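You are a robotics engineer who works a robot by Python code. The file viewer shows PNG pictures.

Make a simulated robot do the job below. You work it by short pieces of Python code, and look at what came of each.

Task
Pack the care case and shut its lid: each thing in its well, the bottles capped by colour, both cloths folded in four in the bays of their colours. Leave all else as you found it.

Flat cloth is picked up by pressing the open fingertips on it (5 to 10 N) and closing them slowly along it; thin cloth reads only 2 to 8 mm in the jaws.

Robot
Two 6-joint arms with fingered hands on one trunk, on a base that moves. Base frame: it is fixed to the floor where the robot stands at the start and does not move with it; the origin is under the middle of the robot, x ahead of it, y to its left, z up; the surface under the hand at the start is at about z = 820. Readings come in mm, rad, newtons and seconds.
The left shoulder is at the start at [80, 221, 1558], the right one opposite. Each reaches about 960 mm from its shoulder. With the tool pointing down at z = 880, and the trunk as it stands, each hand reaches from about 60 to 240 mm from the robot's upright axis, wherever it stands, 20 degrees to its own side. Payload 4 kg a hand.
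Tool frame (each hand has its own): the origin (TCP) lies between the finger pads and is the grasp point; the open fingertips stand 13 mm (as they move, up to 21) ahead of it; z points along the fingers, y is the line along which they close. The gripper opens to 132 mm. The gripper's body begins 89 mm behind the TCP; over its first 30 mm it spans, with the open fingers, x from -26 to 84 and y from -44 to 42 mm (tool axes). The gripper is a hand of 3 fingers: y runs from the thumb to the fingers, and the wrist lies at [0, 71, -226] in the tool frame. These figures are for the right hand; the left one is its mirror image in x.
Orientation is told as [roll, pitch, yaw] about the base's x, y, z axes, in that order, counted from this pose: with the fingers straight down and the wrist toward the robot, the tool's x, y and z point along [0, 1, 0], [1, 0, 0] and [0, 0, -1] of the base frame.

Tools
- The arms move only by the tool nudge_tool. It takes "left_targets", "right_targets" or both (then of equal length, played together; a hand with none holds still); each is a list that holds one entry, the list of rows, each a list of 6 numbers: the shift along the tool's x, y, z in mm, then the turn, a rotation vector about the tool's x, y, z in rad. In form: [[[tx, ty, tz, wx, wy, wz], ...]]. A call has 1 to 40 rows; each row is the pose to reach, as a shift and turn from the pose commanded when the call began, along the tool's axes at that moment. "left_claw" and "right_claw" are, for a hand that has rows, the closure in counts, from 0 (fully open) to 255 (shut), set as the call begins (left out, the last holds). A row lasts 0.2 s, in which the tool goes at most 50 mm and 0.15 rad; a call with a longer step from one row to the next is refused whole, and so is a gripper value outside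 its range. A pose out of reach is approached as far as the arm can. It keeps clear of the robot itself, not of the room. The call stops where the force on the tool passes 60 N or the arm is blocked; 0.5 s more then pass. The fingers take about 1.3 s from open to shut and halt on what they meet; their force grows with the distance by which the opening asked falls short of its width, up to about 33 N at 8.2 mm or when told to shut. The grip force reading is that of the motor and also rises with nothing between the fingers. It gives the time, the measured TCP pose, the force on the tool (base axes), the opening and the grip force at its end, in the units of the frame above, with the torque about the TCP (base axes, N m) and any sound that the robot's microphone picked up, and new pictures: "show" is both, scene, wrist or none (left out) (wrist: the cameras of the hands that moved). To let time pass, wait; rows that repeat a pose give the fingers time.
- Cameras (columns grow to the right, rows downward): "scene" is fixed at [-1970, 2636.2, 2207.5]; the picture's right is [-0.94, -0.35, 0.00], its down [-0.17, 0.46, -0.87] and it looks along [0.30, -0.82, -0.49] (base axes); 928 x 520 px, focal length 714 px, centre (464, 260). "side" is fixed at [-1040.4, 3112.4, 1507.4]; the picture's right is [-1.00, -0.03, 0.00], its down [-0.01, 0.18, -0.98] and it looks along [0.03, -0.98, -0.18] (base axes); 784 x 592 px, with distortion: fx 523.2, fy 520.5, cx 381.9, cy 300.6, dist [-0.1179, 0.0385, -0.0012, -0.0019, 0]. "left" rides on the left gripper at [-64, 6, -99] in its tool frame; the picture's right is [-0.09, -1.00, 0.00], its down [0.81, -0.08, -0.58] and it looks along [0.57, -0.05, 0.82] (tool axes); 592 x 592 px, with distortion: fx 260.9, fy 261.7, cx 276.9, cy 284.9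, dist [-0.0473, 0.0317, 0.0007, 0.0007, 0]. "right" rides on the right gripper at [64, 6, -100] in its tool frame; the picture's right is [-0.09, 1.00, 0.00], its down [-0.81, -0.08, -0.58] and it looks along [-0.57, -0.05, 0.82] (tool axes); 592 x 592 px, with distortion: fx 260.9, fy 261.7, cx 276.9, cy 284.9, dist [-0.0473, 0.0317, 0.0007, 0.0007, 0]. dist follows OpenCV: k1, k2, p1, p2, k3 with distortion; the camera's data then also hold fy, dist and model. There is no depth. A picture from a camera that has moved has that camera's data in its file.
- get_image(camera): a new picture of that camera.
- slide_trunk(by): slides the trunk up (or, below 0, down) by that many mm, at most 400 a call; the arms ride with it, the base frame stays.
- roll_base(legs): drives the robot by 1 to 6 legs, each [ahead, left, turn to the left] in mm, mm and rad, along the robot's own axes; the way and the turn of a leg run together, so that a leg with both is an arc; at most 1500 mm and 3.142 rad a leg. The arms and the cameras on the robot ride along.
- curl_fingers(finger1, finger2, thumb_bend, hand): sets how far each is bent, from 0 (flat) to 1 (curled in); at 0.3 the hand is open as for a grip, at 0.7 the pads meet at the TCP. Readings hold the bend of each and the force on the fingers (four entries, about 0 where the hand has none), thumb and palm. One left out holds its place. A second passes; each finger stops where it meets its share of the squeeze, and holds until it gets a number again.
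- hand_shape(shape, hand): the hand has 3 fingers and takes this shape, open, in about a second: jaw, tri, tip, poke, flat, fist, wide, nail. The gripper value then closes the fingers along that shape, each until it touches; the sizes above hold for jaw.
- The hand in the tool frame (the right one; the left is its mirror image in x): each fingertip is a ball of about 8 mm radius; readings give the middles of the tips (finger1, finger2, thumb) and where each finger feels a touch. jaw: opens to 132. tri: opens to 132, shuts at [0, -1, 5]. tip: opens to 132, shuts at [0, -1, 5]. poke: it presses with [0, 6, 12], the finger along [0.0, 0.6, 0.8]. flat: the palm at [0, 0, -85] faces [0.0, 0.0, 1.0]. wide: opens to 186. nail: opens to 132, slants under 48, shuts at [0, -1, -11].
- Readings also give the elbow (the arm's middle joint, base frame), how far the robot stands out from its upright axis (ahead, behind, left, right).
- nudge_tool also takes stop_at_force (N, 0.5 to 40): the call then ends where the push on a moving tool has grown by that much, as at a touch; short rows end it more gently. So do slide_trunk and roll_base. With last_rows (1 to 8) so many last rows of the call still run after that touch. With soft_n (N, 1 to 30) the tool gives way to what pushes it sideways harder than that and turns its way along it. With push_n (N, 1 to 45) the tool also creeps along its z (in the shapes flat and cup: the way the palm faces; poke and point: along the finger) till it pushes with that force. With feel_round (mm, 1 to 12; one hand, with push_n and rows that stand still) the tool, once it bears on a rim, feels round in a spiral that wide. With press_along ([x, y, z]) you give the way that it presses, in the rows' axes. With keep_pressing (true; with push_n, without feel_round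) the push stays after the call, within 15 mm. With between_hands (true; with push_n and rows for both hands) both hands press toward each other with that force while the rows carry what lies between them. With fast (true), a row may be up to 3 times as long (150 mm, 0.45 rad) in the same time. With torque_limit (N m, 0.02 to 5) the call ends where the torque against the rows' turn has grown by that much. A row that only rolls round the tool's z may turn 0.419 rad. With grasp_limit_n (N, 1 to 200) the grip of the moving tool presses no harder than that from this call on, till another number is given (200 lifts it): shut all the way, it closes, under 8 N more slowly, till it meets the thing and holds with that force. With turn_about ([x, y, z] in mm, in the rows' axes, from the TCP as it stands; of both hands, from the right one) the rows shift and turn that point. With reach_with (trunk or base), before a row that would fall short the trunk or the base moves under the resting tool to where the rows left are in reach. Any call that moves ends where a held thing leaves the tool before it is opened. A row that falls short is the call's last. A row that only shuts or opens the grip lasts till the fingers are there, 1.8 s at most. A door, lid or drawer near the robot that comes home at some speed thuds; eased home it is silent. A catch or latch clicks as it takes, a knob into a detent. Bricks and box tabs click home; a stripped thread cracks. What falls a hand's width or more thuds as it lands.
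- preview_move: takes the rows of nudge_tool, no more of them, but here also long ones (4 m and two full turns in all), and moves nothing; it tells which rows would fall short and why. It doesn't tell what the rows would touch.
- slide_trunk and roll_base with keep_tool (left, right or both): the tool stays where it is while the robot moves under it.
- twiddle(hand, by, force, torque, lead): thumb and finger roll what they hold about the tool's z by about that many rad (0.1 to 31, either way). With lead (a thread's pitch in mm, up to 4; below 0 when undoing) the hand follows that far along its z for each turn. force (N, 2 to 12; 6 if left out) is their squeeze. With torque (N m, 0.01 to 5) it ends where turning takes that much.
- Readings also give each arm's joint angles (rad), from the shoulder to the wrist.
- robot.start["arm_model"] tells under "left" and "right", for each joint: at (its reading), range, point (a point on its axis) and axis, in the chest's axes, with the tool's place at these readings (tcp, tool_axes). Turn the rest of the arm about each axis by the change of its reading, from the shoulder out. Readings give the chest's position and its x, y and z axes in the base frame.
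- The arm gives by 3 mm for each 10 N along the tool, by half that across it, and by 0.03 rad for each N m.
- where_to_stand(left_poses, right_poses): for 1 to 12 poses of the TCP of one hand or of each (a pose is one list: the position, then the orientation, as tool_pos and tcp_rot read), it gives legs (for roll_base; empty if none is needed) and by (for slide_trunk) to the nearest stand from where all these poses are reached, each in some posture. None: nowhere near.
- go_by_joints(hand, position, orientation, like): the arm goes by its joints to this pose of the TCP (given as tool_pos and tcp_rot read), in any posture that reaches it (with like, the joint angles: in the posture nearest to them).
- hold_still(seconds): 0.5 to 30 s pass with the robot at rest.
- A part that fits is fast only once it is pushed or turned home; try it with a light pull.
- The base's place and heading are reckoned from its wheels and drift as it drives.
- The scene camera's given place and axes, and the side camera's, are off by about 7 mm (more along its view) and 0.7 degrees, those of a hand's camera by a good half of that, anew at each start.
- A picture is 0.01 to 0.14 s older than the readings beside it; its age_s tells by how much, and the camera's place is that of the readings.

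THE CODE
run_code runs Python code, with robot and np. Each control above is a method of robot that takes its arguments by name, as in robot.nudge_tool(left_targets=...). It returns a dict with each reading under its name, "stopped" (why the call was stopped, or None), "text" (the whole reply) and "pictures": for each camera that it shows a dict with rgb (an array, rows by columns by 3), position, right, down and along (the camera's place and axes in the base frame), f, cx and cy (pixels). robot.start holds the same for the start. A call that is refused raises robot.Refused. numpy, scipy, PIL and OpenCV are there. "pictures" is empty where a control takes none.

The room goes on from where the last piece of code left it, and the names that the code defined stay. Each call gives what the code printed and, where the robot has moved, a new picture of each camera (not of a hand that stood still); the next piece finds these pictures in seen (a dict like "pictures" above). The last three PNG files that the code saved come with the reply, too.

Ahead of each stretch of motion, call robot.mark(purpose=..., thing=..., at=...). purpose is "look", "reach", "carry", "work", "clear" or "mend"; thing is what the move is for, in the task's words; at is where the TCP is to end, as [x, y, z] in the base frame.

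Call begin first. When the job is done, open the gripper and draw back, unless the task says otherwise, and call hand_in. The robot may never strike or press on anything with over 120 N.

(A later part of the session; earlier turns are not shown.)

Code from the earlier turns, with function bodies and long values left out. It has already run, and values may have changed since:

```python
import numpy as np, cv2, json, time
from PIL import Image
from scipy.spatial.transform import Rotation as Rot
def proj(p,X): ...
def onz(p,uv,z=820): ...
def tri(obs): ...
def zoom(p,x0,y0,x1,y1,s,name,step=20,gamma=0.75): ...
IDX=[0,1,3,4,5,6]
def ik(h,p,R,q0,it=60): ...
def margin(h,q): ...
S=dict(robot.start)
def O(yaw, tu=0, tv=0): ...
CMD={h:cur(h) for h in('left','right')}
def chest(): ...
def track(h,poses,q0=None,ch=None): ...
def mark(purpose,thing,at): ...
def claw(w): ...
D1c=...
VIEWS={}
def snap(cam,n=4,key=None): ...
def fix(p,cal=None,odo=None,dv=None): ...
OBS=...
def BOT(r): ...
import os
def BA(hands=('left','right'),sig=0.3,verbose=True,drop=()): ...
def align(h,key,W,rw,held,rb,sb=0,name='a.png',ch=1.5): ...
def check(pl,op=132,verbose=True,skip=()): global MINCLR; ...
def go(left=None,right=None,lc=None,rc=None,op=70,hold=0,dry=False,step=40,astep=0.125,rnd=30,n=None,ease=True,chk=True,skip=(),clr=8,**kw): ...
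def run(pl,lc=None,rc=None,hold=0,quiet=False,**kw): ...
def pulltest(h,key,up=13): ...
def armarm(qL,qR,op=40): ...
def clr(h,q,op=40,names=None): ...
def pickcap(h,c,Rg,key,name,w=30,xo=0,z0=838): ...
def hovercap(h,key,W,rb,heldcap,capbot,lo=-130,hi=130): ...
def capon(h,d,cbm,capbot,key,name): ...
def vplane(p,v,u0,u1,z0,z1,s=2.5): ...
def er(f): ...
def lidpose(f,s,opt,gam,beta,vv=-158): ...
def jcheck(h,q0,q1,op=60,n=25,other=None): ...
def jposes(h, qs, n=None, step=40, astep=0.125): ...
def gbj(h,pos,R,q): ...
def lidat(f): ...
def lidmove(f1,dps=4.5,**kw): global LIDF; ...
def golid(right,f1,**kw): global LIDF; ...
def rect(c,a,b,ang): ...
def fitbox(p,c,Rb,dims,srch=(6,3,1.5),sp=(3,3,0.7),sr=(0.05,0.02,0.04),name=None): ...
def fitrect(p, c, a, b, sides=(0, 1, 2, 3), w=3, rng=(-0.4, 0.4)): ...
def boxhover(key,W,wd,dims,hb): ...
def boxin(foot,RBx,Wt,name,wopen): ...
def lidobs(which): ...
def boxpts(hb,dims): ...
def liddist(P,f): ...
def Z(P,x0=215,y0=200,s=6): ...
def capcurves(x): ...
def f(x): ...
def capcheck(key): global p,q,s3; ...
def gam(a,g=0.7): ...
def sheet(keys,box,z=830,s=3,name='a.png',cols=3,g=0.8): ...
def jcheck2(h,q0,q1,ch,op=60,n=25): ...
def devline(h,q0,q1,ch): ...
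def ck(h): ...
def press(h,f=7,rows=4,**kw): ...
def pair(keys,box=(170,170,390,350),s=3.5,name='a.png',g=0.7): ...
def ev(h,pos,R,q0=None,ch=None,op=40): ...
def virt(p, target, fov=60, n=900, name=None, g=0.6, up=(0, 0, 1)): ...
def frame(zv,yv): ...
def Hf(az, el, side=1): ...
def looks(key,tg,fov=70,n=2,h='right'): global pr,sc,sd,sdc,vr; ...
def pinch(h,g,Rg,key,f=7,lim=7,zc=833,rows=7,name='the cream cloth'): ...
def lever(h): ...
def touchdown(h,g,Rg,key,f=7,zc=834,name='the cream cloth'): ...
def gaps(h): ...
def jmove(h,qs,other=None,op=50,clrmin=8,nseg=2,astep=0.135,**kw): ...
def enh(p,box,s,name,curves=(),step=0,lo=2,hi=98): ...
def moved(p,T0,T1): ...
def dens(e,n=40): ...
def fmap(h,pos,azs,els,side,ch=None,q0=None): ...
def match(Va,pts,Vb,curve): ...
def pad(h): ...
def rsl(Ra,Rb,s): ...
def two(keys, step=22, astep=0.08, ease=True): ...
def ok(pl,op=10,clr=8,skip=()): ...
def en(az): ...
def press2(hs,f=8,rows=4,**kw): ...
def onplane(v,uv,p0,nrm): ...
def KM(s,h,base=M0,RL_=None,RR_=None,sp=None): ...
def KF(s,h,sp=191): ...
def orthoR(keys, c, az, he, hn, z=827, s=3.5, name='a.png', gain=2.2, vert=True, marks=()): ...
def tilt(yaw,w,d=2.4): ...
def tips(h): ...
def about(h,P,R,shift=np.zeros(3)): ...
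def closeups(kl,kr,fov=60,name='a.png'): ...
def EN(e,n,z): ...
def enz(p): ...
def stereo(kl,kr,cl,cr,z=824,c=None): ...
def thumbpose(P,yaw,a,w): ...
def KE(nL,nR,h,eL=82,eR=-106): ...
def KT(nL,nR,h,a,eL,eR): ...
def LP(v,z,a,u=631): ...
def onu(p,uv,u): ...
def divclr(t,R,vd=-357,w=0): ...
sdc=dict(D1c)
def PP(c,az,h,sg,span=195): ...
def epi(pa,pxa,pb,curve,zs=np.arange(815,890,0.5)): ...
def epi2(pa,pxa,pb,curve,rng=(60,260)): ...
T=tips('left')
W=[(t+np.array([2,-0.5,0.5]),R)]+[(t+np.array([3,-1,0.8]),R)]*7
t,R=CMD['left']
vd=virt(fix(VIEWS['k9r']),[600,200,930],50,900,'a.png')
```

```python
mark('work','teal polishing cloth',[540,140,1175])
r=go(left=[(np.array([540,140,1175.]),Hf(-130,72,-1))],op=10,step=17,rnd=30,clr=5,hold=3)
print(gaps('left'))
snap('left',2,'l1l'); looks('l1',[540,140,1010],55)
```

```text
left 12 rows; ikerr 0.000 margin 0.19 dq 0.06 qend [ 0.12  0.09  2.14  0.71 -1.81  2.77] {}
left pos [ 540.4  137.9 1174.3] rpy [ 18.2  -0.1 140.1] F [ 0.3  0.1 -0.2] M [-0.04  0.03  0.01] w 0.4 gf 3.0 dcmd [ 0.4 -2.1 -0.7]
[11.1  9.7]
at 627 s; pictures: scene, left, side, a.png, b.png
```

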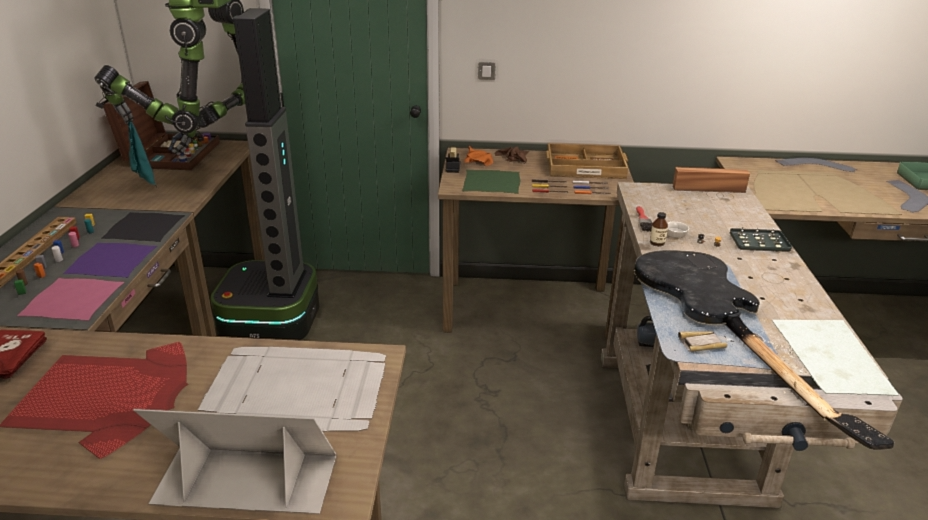

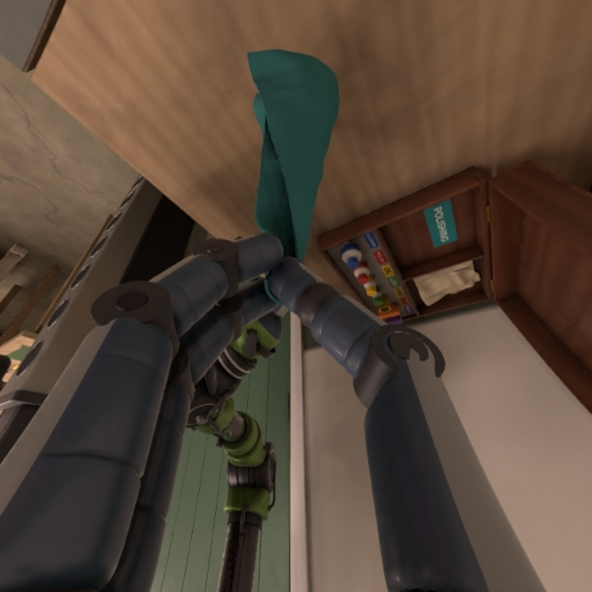

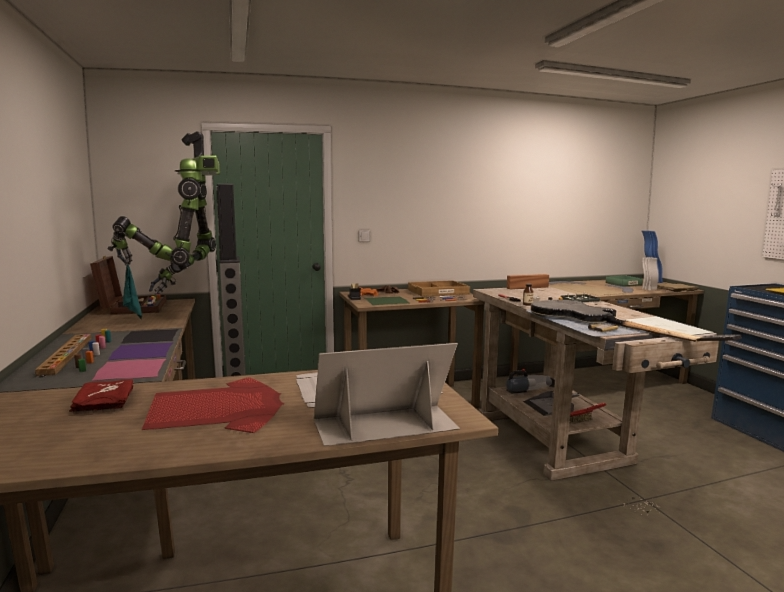

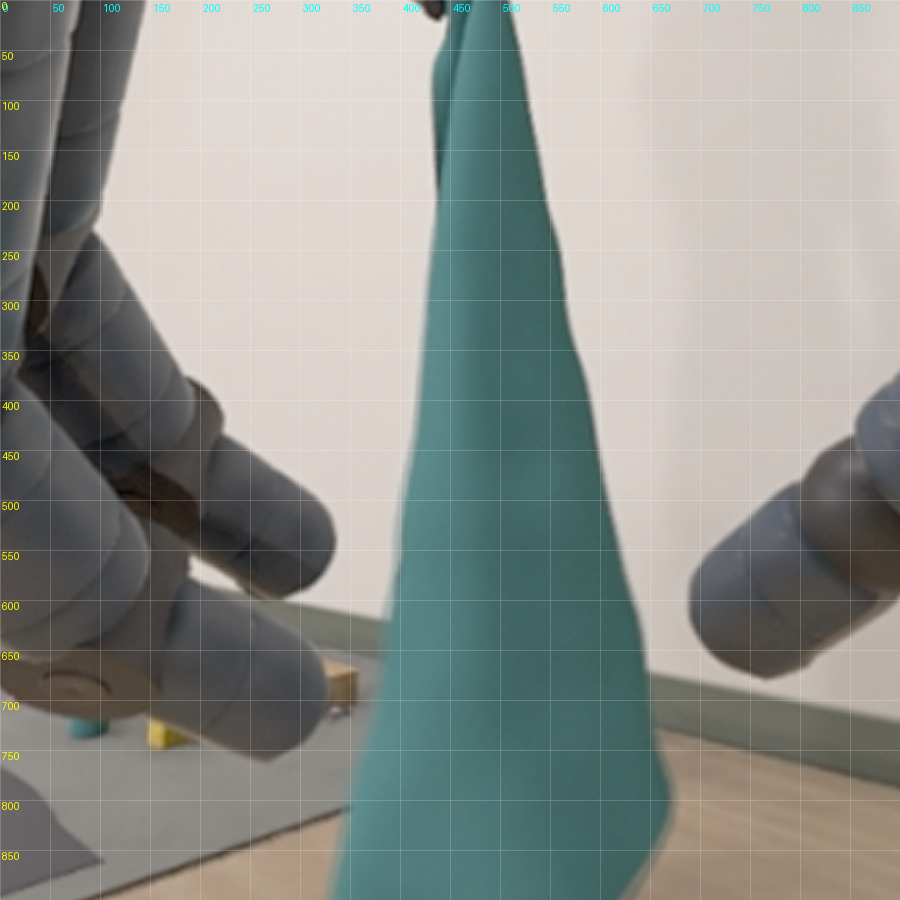

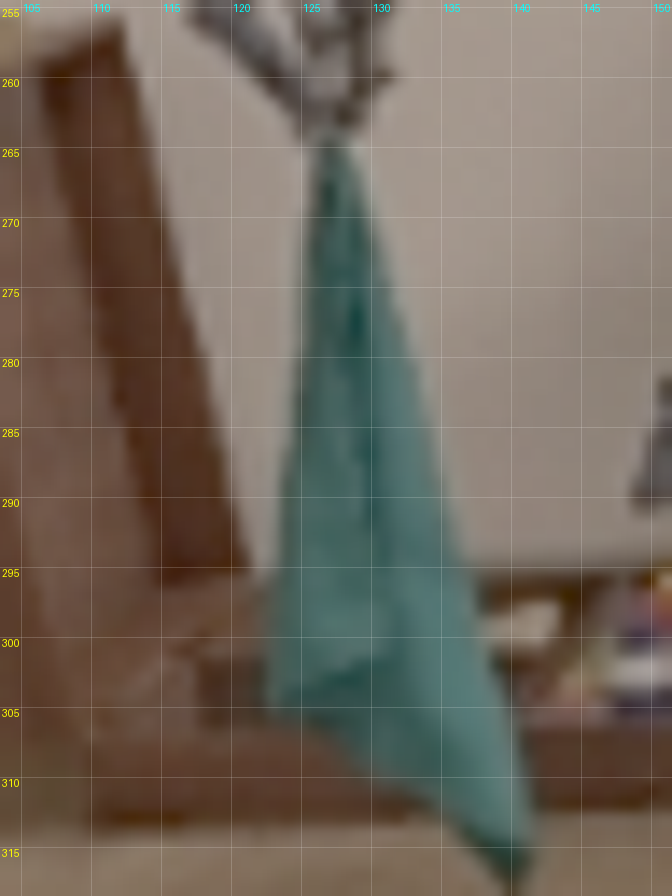

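```python
snap('left',4,'l1l'); snap('right',4,'l1r')
pl_=fix(VIEWS['l1l']); pr_=fix(VIEWS['l1r']); print(pl_['position'],pr_['position'])
vb=virt(pr_,[530,140,990],80,900,'a.png')
va=virt(pl_,[540,150,980],60,900,'b.png',g=0.5,up=(1,0,0))
sc=snap('scene',8); u,v=proj(sc,[540,140,1000])[0].astype(int); zoom(sc,u-26,v-40,u+26,v+40,12,'c.png',step=5,gamma=0.55)
```

```text
[ 592.62  205.57 1238.45] [ 340.58  -60.71 1006.96]
at 633 s; pictures: a.png, b.png, c.png
```

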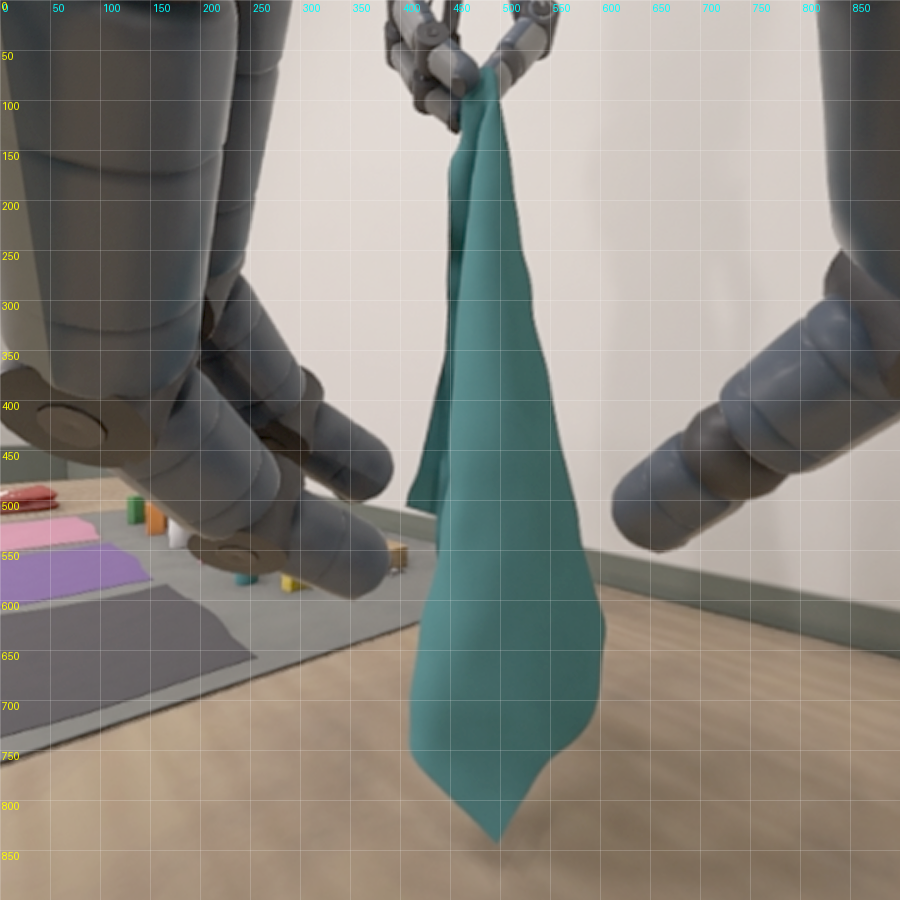

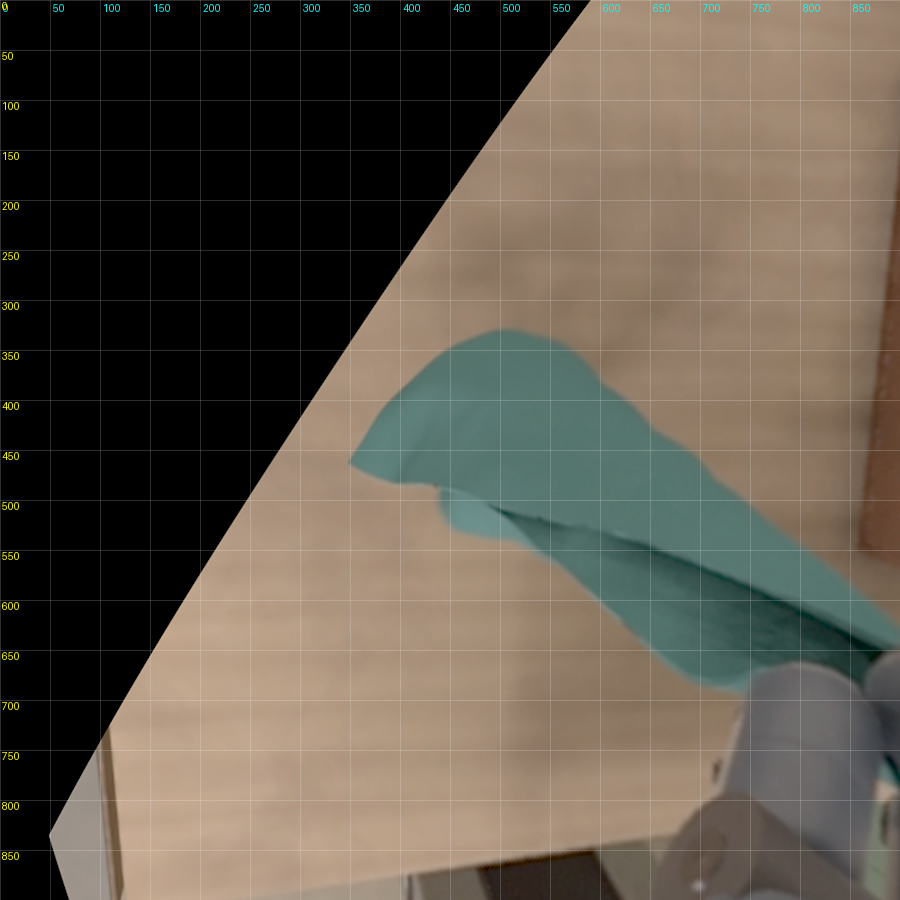

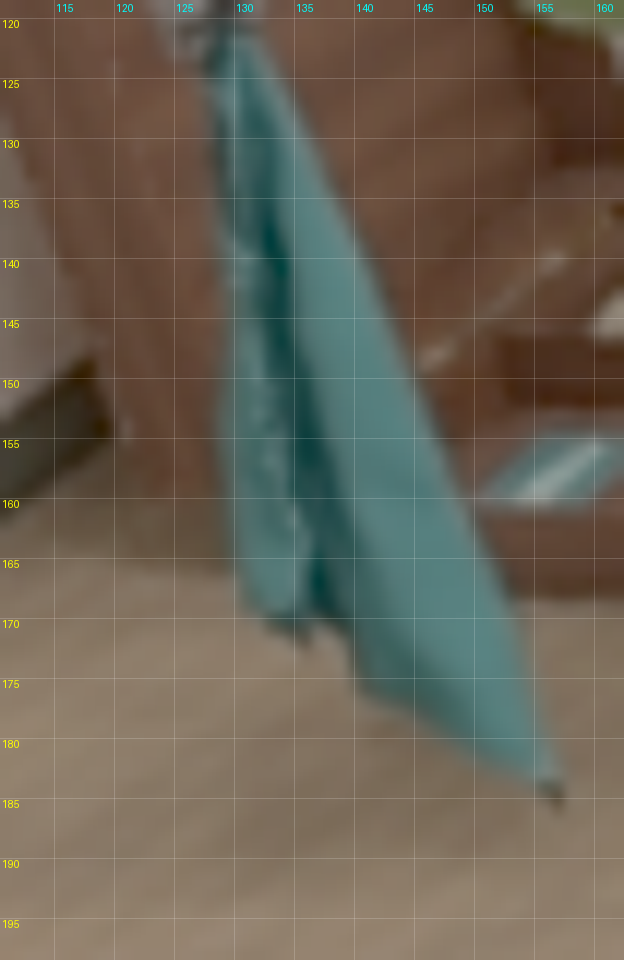

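```python
C,res=tri([(va,(350,463)),(vb,(407,508))]); print('C',C,res)
zc=C[2]
for px in [(385,405),(430,362),(470,338),(505,329),(560,343),(600,380)]: print(px,[onz(va,px,z).round() for z in(zc,zc-10,zc-20,zc-35)])
print('side',proj(sdc,C),'scene',proj(sc,C))
Dp,res=tri([(vb,(497,843)),(sdc,(140.3,317.8))]); print('D',Dp,res, proj(va,Dp))
print('pad',pad('left'),np.linalg.norm(C-pad('left')),np.linalg.norm(Dp-pad('left')))
print(S['left_joint angles'],S['right_joint angles'])
```

```text
C [532.72 181.46 954.53] [[2.6, -3.4], [-2.7, -0.3]]
(385, 405) [array([553., 169., 955.]), array([551., 168., 945.]), array([550., 166., 935.]), array([548., 165., 920.])]
(430, 362) [array([568., 152., 955.]), array([567., 150., 945.]), array([567., 148., 935.]), array([565., 145., 920.])]
(470, 338) [array([577., 137., 955.]), array([576., 135., 945.]), array([576., 132., 935.]), array([575., 128., 920.])]
(505, 329) [array([580., 123., 955.]), array([580., 121., 945.]), array([579., 118., 935.]), array([579., 113., 920.])]
(560, 343) [array([575., 102., 955.]), array([574.,  98., 945.]), array([573.,  94., 935.]), array([572.,  89., 920.])]
(600, 380) [array([560.,  85., 955.]), array([559.,  81., 945.]), array([558.,  76., 935.]), array([556.,  70., 920.])]
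side [[129.26 301.88]] scene [[136.74 172.72]]
D [498.13  76.85 836.05] [[2.6, -5.3], [0.3, 0.2]] [[524.64 469.15]]
pad [ 539.01  138.82 1170.24] 219.9764221884608 342.3391876248248
[0.115, 0.084, 0.0, 2.154, 0.707, -1.812, 2.775] [-1.171, -0.45, 0.0, 1.888, -1.047, -1.215, -0.578]
at 633 s; pictures: none, as the robot has not moved
```

```python
def tiltto(az,b):
    # world tilt that leans tool-down fingers toward azimuth az by b degrees
    a=np.radians(az); return Rot.from_rotvec(np.radians(b)*np.array([np.sin(a),-np.cos(a),0])).as_matrix()
print((tiltto(0,30)@O(90))[:,2], np.allclose(tiltto(-130,18)@O(140),Hf(-130,72,-1),atol=1e-6))
def Lrot(yaw,az0=-15,bmax=50,own=18):
    b=bmax*np.clip(np.cos(np.radians((yaw-az0)*0.62)),0,1)**1.6
    return tiltto(az0,b)@tiltto(yaw+90,own)@O(yaw)
def Lpath(y0,y1,p0,p1,n,**k):
    w=np.ones(n); w[[0,-1]]=0.25; w[[1,-2]]=0.5; w[[2,-3]]=0.75; s=np.cumsum(w)/w.sum(); out=[]
    for f in s:
        R=Lrot(y0+(y1-y0)*f,**k); out.append((p0+(p1-p0)*f-5*R[:,2],R))
    return out
p0=pad('left')
for bmax,own in[(50,18),(44,18),(40,18)]:
    P_=Lpath(140,-100,p0,np.array([525,95,1168.]),40,bmax=bmax,own=own)
    tr=track('left',P_); print(bmax,[ (round(e,2),round(q[5],2)) for q,e in tr[::4]],tr[-1][0][IDX].round(2))
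    Rs=[CMD['left'][1]]+[R for _,R in P_]; print(max(np.linalg.norm(Rot.from_matrix(a.T@b).as_rotvec()) for a,b in zip(Rs[:-1],Rs[1:])))
```

```text
[ 0.5   0.   -0.87] True
50 [(np.float64(0.0), np.float64(-1.83)), (np.float64(0.0), np.float64(-1.98)), (np.float64(0.16), np.float64(-2.01)), (np.float64(0.33), np.float64(-2.01)), (np.float64(0.39), np.float64(-2.01)), (np.float64(0.26), np.float64(-2.01)), (np.float64(0.07), np.float64(-2.01)), (np.float64(0.0), np.float64(-1.98)), (np.float64(0.0), np.float64(-1.91)), (np.float64(0.0), np.float64(-1.77))] [-0.6  -0.3   2.39 -0.89 -1.7  -1.18]
0.1270468729472457
44 [(np.float64(0.0), np.float64(-1.83)), (np.float64(0.0), np.float64(-1.98)), (np.float64(0.17), np.float64(-2.01)), (np.float64(0.37), np.float64(-2.01)), (np.float64(0.5), np.float64(-2.01)), (np.float64(0.45), np.float64(-2.01)), (np.float64(0.28), np.float64(-2.01)), (np.float64(0.13), np.float64(-2.01)), (np.float64(0.0), np.float64(-1.99)), (np.float64(0.0), np.float64(-1.82))] [-0.59 -0.27  2.39 -0.88 -1.74 -1.24]
0.12406026902603483
40 [(np.float64(0.0), np.float64(-1.83)), (np.float64(0.0), np.float64(-1.98)), (np.float64(0.18), np.float64(-2.01)), (np.float64(0.4), np.float64(-2.01)), (np.float64(0.57), np.float64(-2.01)), (np.float64(0.58), np.float64(-2.01)), (np.float64(0.41), np.float64(-2.01)), (np.float64(0.23), np.float64(-2.01)), (np.float64(0.04), np.float64(-2.01)), (np.float64(0.0), np.float64(-1.85))] [-0.58 -0.25  2.38 -0.87 -1.77 -1.28]
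0.12224633779868524
at 633 s; pictures: none, as the robot has not moved
```

```python
c0,Rc0=chest()
for dz,pp in[(0,[525,95,1165]),(0,[600,60,1165]),(95,[525,95,1165]),(95,[600,60,1165])]:
    ch=(c0+[0,0,dz],Rc0); q=np.array(S['left_joint angles']); out=[]
    for yaw in range(140,-121,-20):
        for b in range(0,100,4):
            R=tiltto(-15,b)@O(yaw); q1,e=ik('left',ch[1].T@(np.array(pp)-5*R[:,2]-ch[0]),ch[1].T@R,q,100)
            if e<0.003 and margin('left',q1)>0.05: q=q1; out.append(b); break
        else: out.append(None)
    print(dz,pp,out,q[IDX].round(2))
```

```text
0 [525, 95, 1165] [0, 0, 0, 16, 32, 44, 48, 52, 52, 52, 48, 40, 24, 8] [-0.48  0.    2.25 -0.8  -1.95 -1.99]
0 [600, 60, 1165] [0, 0, 0, 12, 28, 40, 48, 52, 56, 52, 48, 36, 24, 4] [-0.47  0.24  1.95 -0.78 -1.95 -2.  ]
95 [525, 95, 1165] [0, 0, 0, 0, 16, 28, 36, 40, 40, 40, 36, 24, 8, 0] [-0.46 -0.02  1.99 -0.73 -1.84 -1.88]
95 [600, 60, 1165] [0, 0, 0, 0, 12, 28, 36, 40, 40, 40, 36, 24, 8, 0] [-0.46  0.19  1.73 -0.72 -1.8  -1.85]
at 633 s; pictures: none, as the robot has not moved
```

```python
from scipy.interpolate import PchipInterpolator
YB=np.array([(-130,10),(-120,16),(-100,30),(-80,44),(-60,52),(-40,56),(-20,57),(0,56),(20,53),(40,48),(60,38),(80,25),(100,12),(120,3),(140,0),(170,0)]); fb=PchipInterpolator(*YB.T)
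def Lrot(yaw,own=18):
    o=own*np.clip((yaw-80)/60,0,1)
    return tiltto(-15,float(fb(yaw)))@tiltto(yaw+90,o)@O(yaw)
P_=Lpath(140,-100,pad('left'),np.array([525,95,1168.]),40)
Rs=[CMD['left'][1]]+[R for _,R in P_]; print(max(np.linalg.norm(Rot.from_matrix(a.T@b).as_rotvec()) for a,b in zip(Rs[:-1],Rs[1:])))
res=check({'left':P_},op=10); print(MINCLR)
fmap('right',[492,69,950],[45,55,65,75,85,95,105],[25,35,45,55],1)
```

```text
0.15841571245025116
left 40 rows; ikerr 0.000 margin 0.08 dq 0.17 qend [-0.54 -0.18  2.37 -0.83 -1.86 -1.4 ] {}
127
right [492, 69, 950]
 el 25   45:0.82    55:0.88    65:0.87    75:0.32    85:0.94    95:1.01   105: --  
 el 35   45:0.84    55:0.89    65:0.88    75:0.89    85:0.33    95: --    105: --  
 el 45   45:0.86    55:0.93    65:0.91    75:0.92    85:0.83    95:0.25   105: --  
 el 55   45:0.80    55:0.92    65:0.90    75:0.90    85:0.91    95:0.54   105:0.15
at 633 s; pictures: none, as the robot has not moved
```

```python
pa=pad('left'); pb=np.array([525,95,1168.]); pm=(pa+pb)/2
mark('work','teal polishing cloth',pb)
P1=Lpath(140,25,pa,pm,23); P2=Lpath(25,-100,pm,pb,23)
Rs=[CMD['left'][1]]+[R for _,R in P1+P2]; print(max(np.linalg.norm(Rot.from_matrix(a.T@b).as_rotvec()) for a,b in zip(Rs[:-1],Rs[1:])))
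if ok({'left':P1},op=10):
    r=run({'left':P1}); print(gaps('left')); snap('right',1,'l2r'); snap('left',1,'l2l')
    if not r['stopped'] and ok({'left':P2},op=10):
        r=run({'left':P2},hold=3); print(gaps('left'))
snap('left',3,'l3l'); snap('right',3,'l3r')
pl_=fix(VIEWS['l3l']); pr_=fix(VIEWS['l3r']); print(pl_['position'],pr_['position'])
virt(fix(VIEWS['l2r']),[530,115,1000],80,700,'c.png')
vb=virt(pr_,[520,90,990],85,900,'a.png')
va=virt(pl_,[520,90,980],60,900,'b.png',g=0.5,up=(1,0,0))
```

```text
0.14044353731518391
left 23 rows; ikerr 0.000 margin 0.08 dq 0.16 qend [ 0.02 -0.32  2.43  0.53 -1.87  0.44] {}
left pos [ 527.6  115.  1172.4] rpy [-39.2 -37.3  38.9] F [-0.2 -0.4  0.1] M [-0.03 -0.    0.01] w 0.4 gf 2.6 dcmd [-0.6 -2.9  0.2]
[ 9.8 10. ]
left 23 rows; ikerr 0.000 margin 0.11 dq 0.15 qend [-0.54 -0.18  2.37 -0.83 -1.86 -1.4 ] {}
left pos [ 523.7   93.2 1172.5] rpy [  30.    -2.6 -100.6] F [ 0.2 -0.1 -0.6] M [0.02 0.02 0.04] w 0.4 gf 3.0 dcmd [ 1.1 -2.5  0.2]
[ 9.8 10. ]
[ 427.1   108.79 1216.54] [ 340.39  -60.82 1006.94]
at 644 s; pictures: scene, left, side, c.png, a.png, b.png
```

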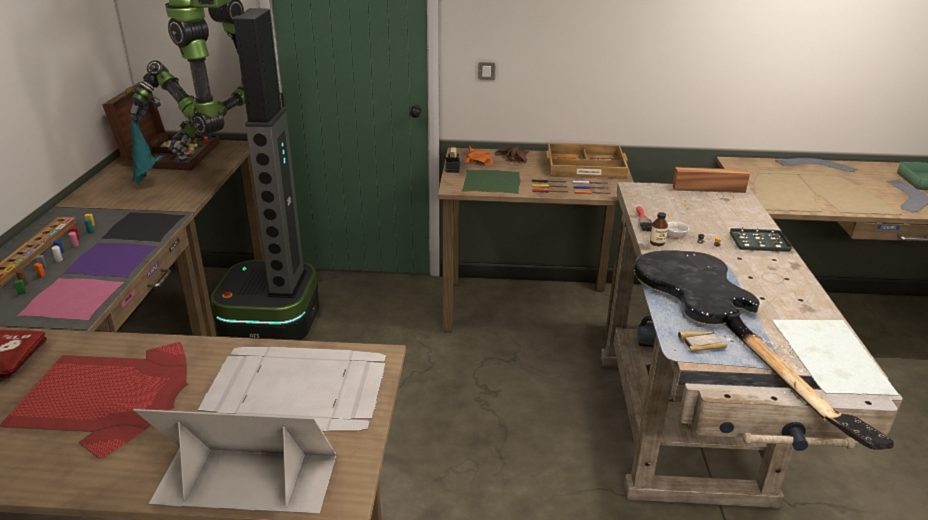

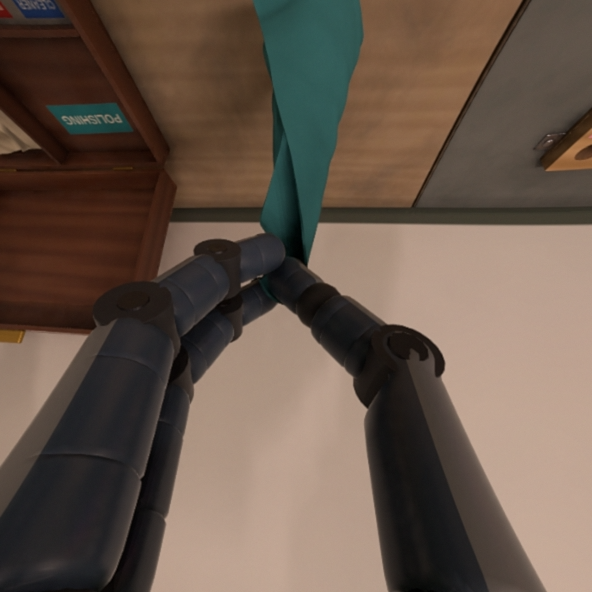

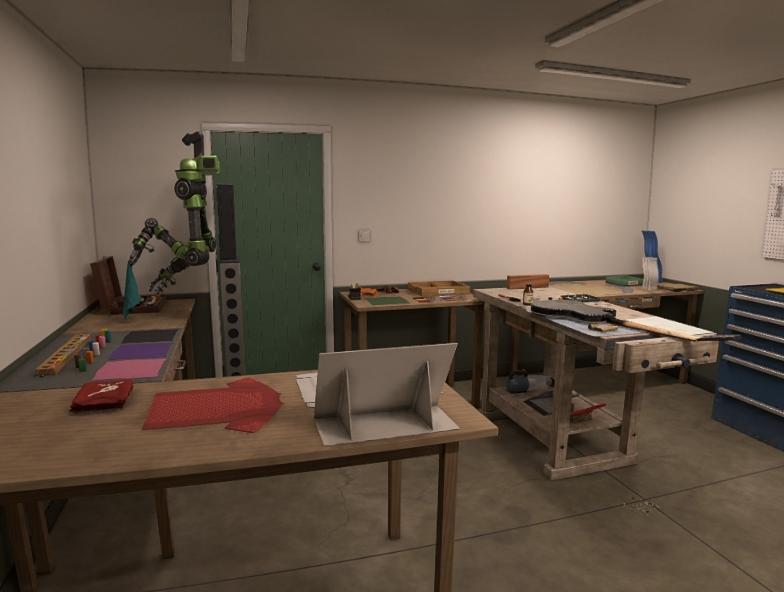

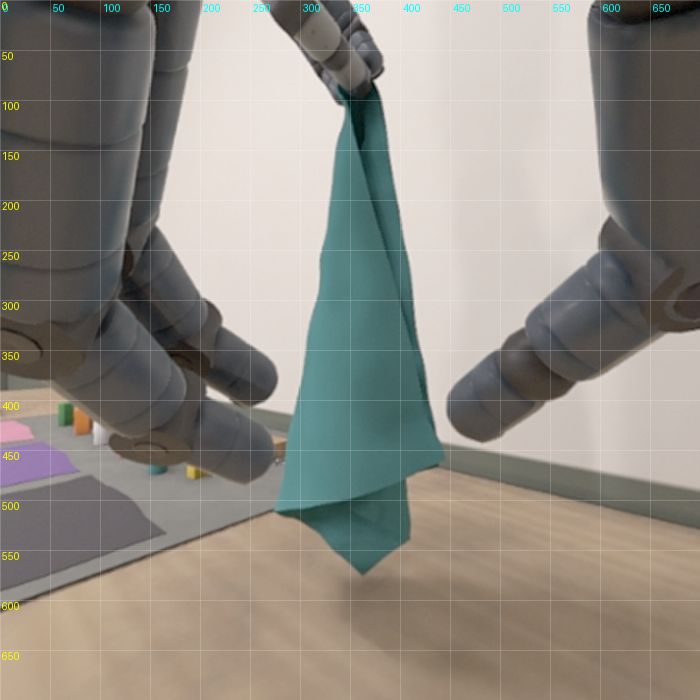

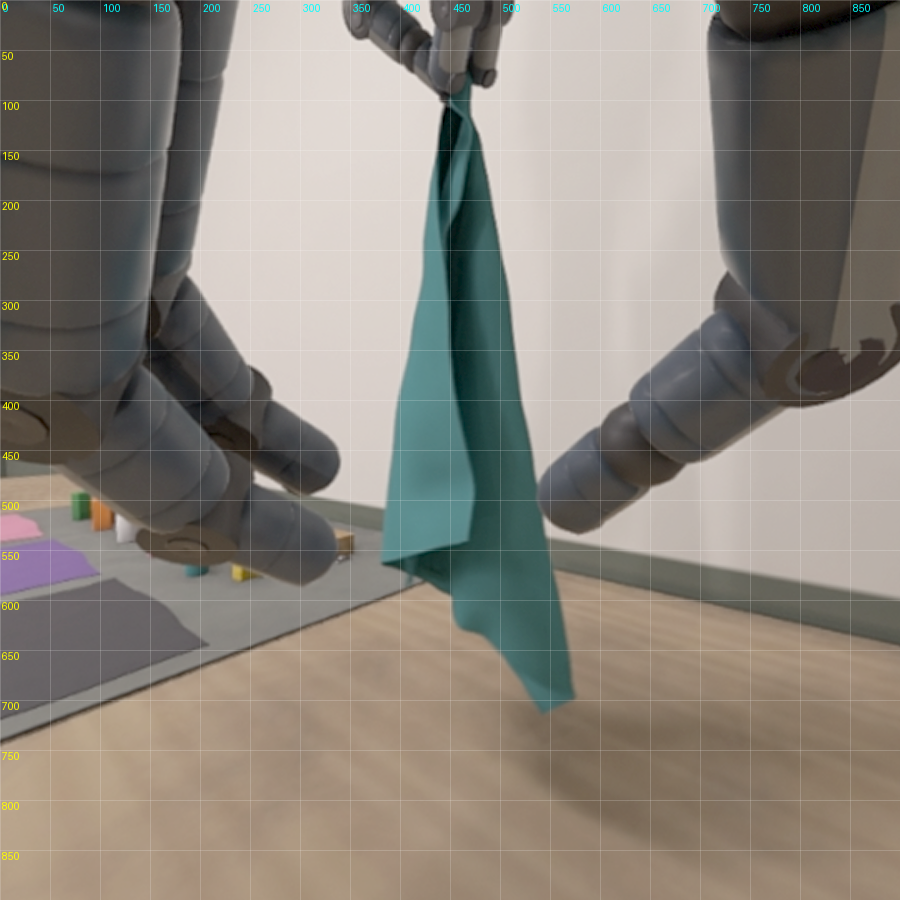

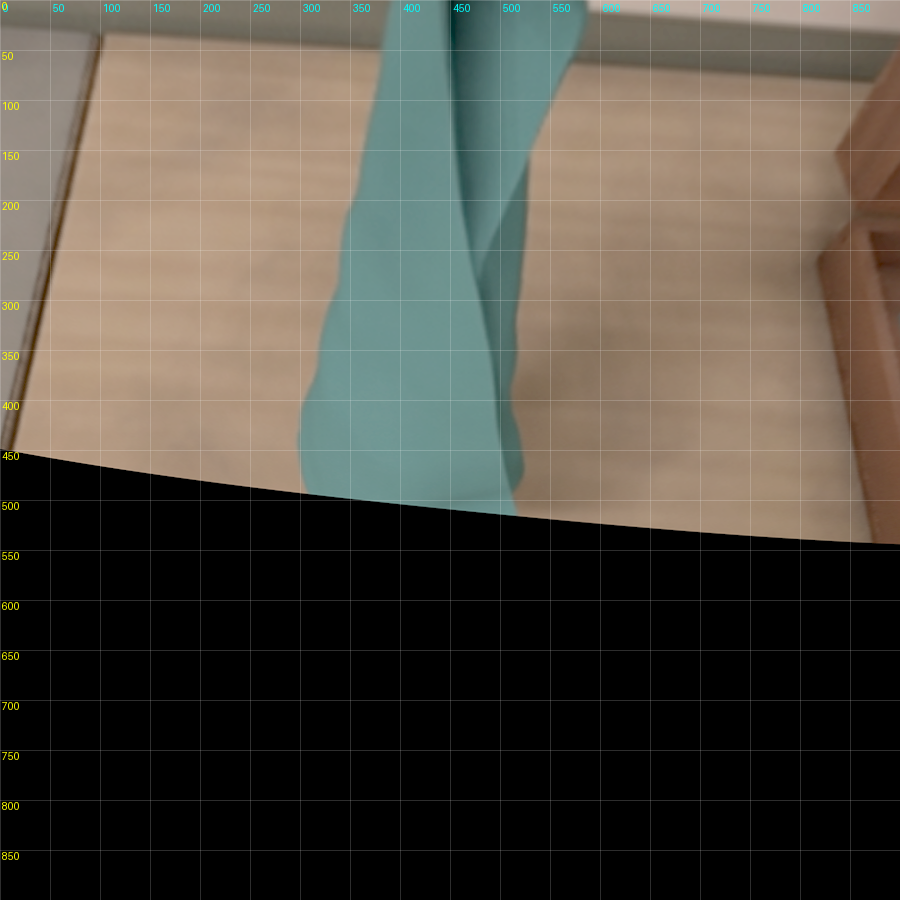

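```python
snap('left',3,'l4l'); snap('right',3,'l4r')
pl_=fix(VIEWS['l4l']); pr_=fix(VIEWS['l4r'])
vb=virt(pr_,[500,75,980],45,900,'a.png')
va=virt(pl_,[505,85,1000],45,900,'b.png',g=0.5,up=(1,0,0))
sc=snap('scene',8); sd=snap('side',8); sdc=dict(D1c); sdc['rgb']=sd['rgb']
u,v=proj(sc,[520,95,950])[0].astype(int); zoom(sc,u-24,v-28,u+24,v+26,12,'t1.png',step=5,gamma=0.55)
u,v=proj(sdc,[520,95,950])[0].astype(int); zoom(sd,u-20,v-23,u+20,v+22,14,'t2.png',step=5,gamma=0.55)
def hcat(fs,name):
    I=[np.array(Image.open(f).convert('RGB')) for f in fs]; H=max(i.shape[0] for i in I)
    Image.fromarray(np.hstack([np.pad(i,((0,H-i.shape[0]),(0,0),(0,0))) for i in I])).save(name); [os.remove(f) for f in fs]
hcat(['t1.png','t2.png'],'c.png')
```

```text
at 645 s; pictures: a.png, b.png, c.png
```

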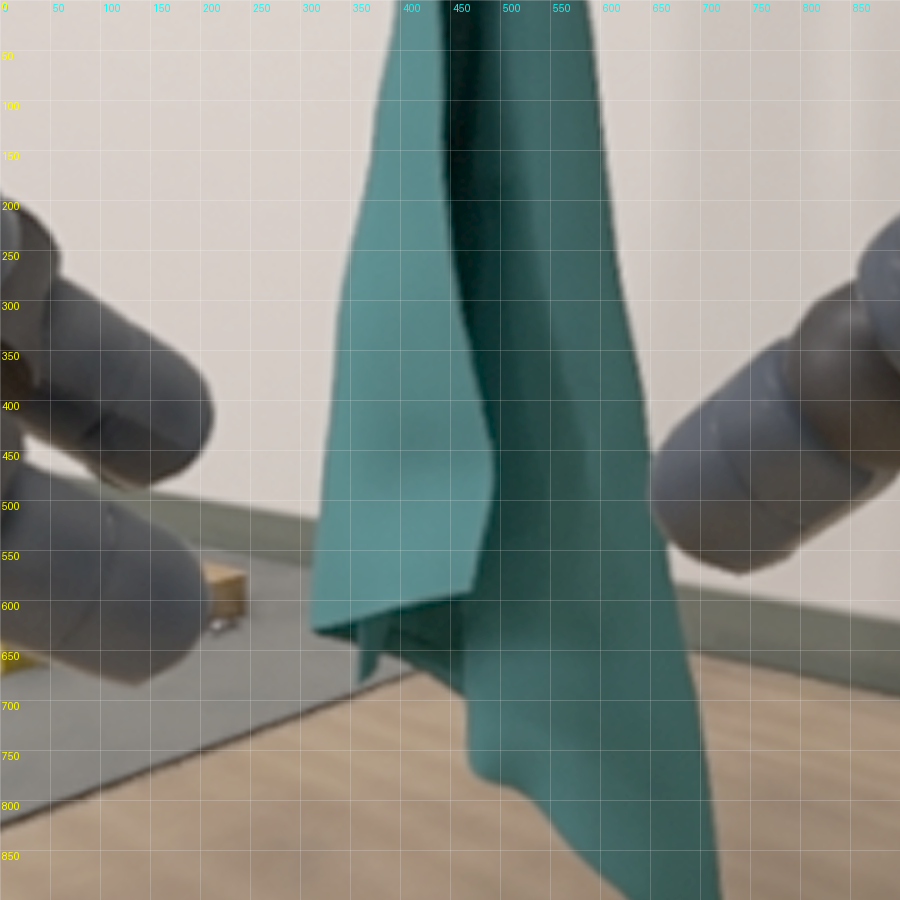

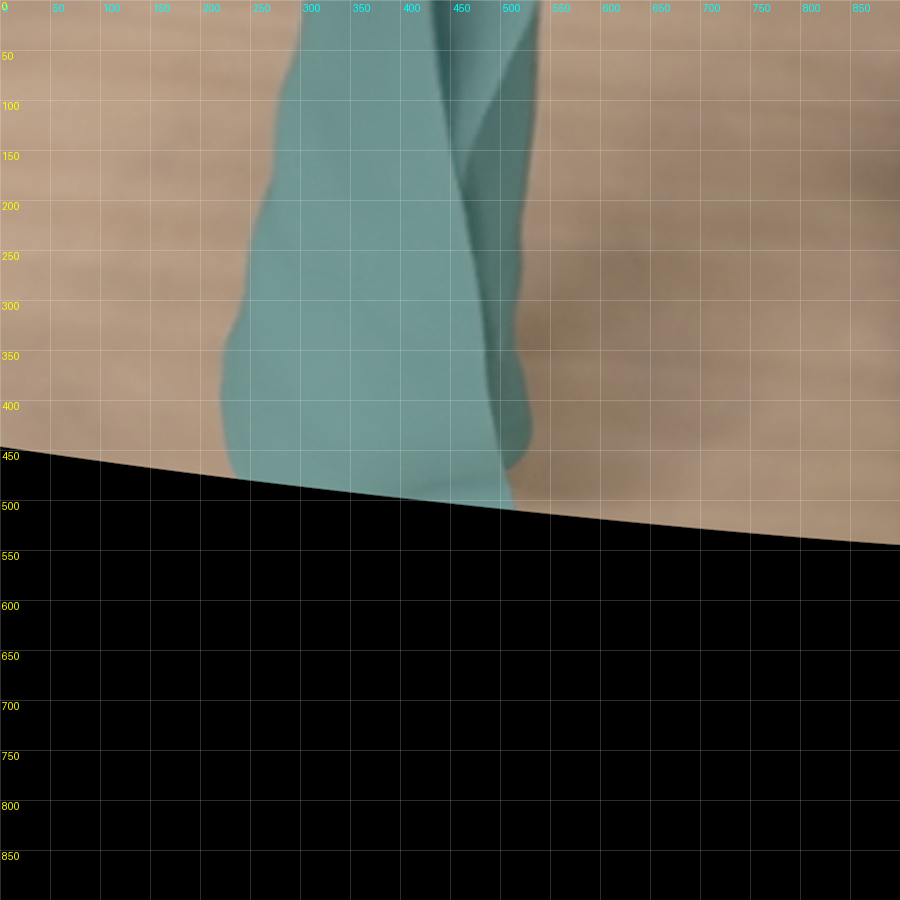

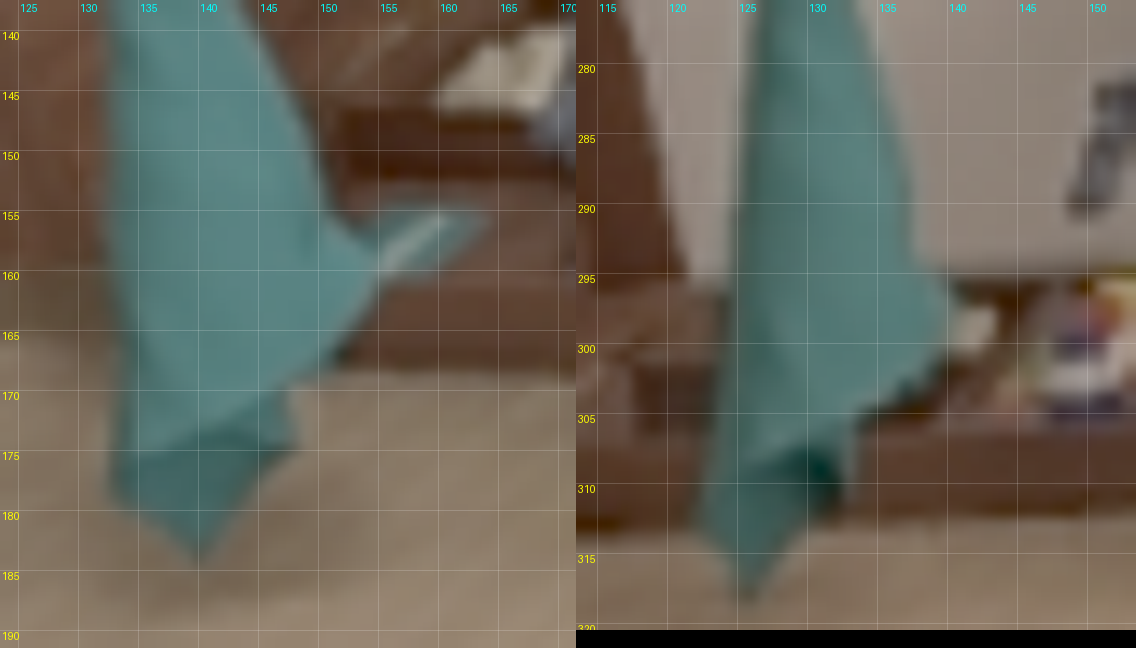

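```python
print('side',tri([(vb,(471,592)),(sdc,(141.5,297.8))])); print('scene',tri([(vb,(471,592)),(sc,(155.5,159.3))]))
edge=[(440,0),(443,150),(452,250),(470,350),(492,440),(494,490),(471,592)]
for px in [(435,40),(450,150),(470,230),(484,320),(490,400),(503,470),(515,508)]: print(px,epi2(va,px,vb,edge,(80,400)))
sil=[(395,0),(370,170),(340,300),(322,500),(311,630)]
for px in [(300,20),(272,160),(245,280),(222,370),(235,472)]: print('sil',px,epi2(va,px,vb,sil,(80,400)))
print('bend',tri([(vb,(311,630)),(sdc,(138,303.5))]),tri([(vb,(311,630)),(sc,(150.5,168))]))
print('B',tri([(vb,(360,684)),(sc,(147.8,175))]))
# check of the fixed cameras against the left fingertips
print(proj(sdc,pad('left')),proj(sc,pad('left')))
```

```text
side (array([486.72,  59.47, 955.35]), [[-3.0, 9.0], [-0.1, -0.3]])
scene (array([492.71,  59.62, 963.75]), [[17.4, -42.7], [1.0, 1.6]])
(435, 40) (array([ 541.7,   96.3, 1082.2]), np.float64(64.6), array([498., -28.]))
(450, 150) (array([ 527.2,   93.2, 1075.1]), np.float64(30.0), array([467., -12.]))
(470, 230) (array([ 516.3,   89.6, 1070.1]), np.float64(7.5), array([447.,  -2.]))
(484, 320) (array([ 509.2,   85.1, 1053.6]), np.float64(0.5), array([441.,  73.]))
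(490, 400) (array([ 505.6,   80.3, 1027.1]), np.float64(0.1), array([448., 206.]))
(503, 470) (array([507.6,  70.5, 980.3]), np.float64(0.4), array([493., 447.]))
(515, 508) (array([501.5,  66.1, 970.6]), np.float64(1.3), array([490., 502.]))
sil (300, 20) (array([ 542.6,  116.8, 1083.3]), np.float64(40.1), array([432., -15.]))
sil (272, 160) (array([ 530.9,  121.1, 1063.9]), np.float64(1.1), array([385.,  64.]))
sil (245, 280) (array([ 527.9,  127.6, 1028.2]), np.float64(1.0), array([358., 221.]))
sil (222, 370) (array([525.8, 135.2, 989.5]), np.float64(0.6), array([332., 382.]))
sil (235, 472) (array([519.2, 135.8, 937. ]), np.float64(0.3), array([314., 594.]))
bend (array([499.37, 116.72, 933.4 ]), [[-4.5, 11.0], [-0.3, -0.4]]) (array([498.99, 110.64, 943.31]), [[12.2, -26.9], [0.9, 1.2]])
B (array([518.02, 118.88, 917.64]), [[-0.5, 1.0], [-0.0, -0.0]])
[[130.35 262.57]] [[136.33 120.93]]
at 645 s; pictures: none, as the robot has not moved
```

```python
Pg=np.array([501.,83,964]); Rg=Hf(67,35,1); pre=Pg-Rg[:,2]*70
mark('reach','teal polishing cloth',pre)
r=go(right=[(pre,Rg)],rc=claw(36),op=36,step=20,astep=0.08)
print(S['right_joint angles'])
snap('right',3,'l5r'); pr2=fix(VIEWS['l5r']); print(pr2['position'])
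vc=virt(pr2,[498,78,970],55,900,'a.png')
print(proj(vc,[[487,59,955],Pg,[507,70,980],[499,117,935]]).round())
```

```text
right 8 rows; ikerr 0.000 margin 0.68 dq 0.13 qend [-0.66 -0.41  1.83 -0.69 -0.42 -1.22] {}
right pos [ 481.1   29.1 1005.4] rpy [-55.2   0.1 156.9] F [-0.5  0.6  0.4] M [-0.01  0.   -0.01] w 36.4 gf 0.2 dcmd [ 2.5 -1.1  1.2]
[-0.665, -0.415, 0.0, 1.841, -0.703, -0.417, -1.201]
[ 431.84  -67.67 1007.52]
[[437. 566.]
 [453. 473.]
 [513. 401.]
 [387. 558.]]
at 647 s; pictures: scene, right, side, a.png
```

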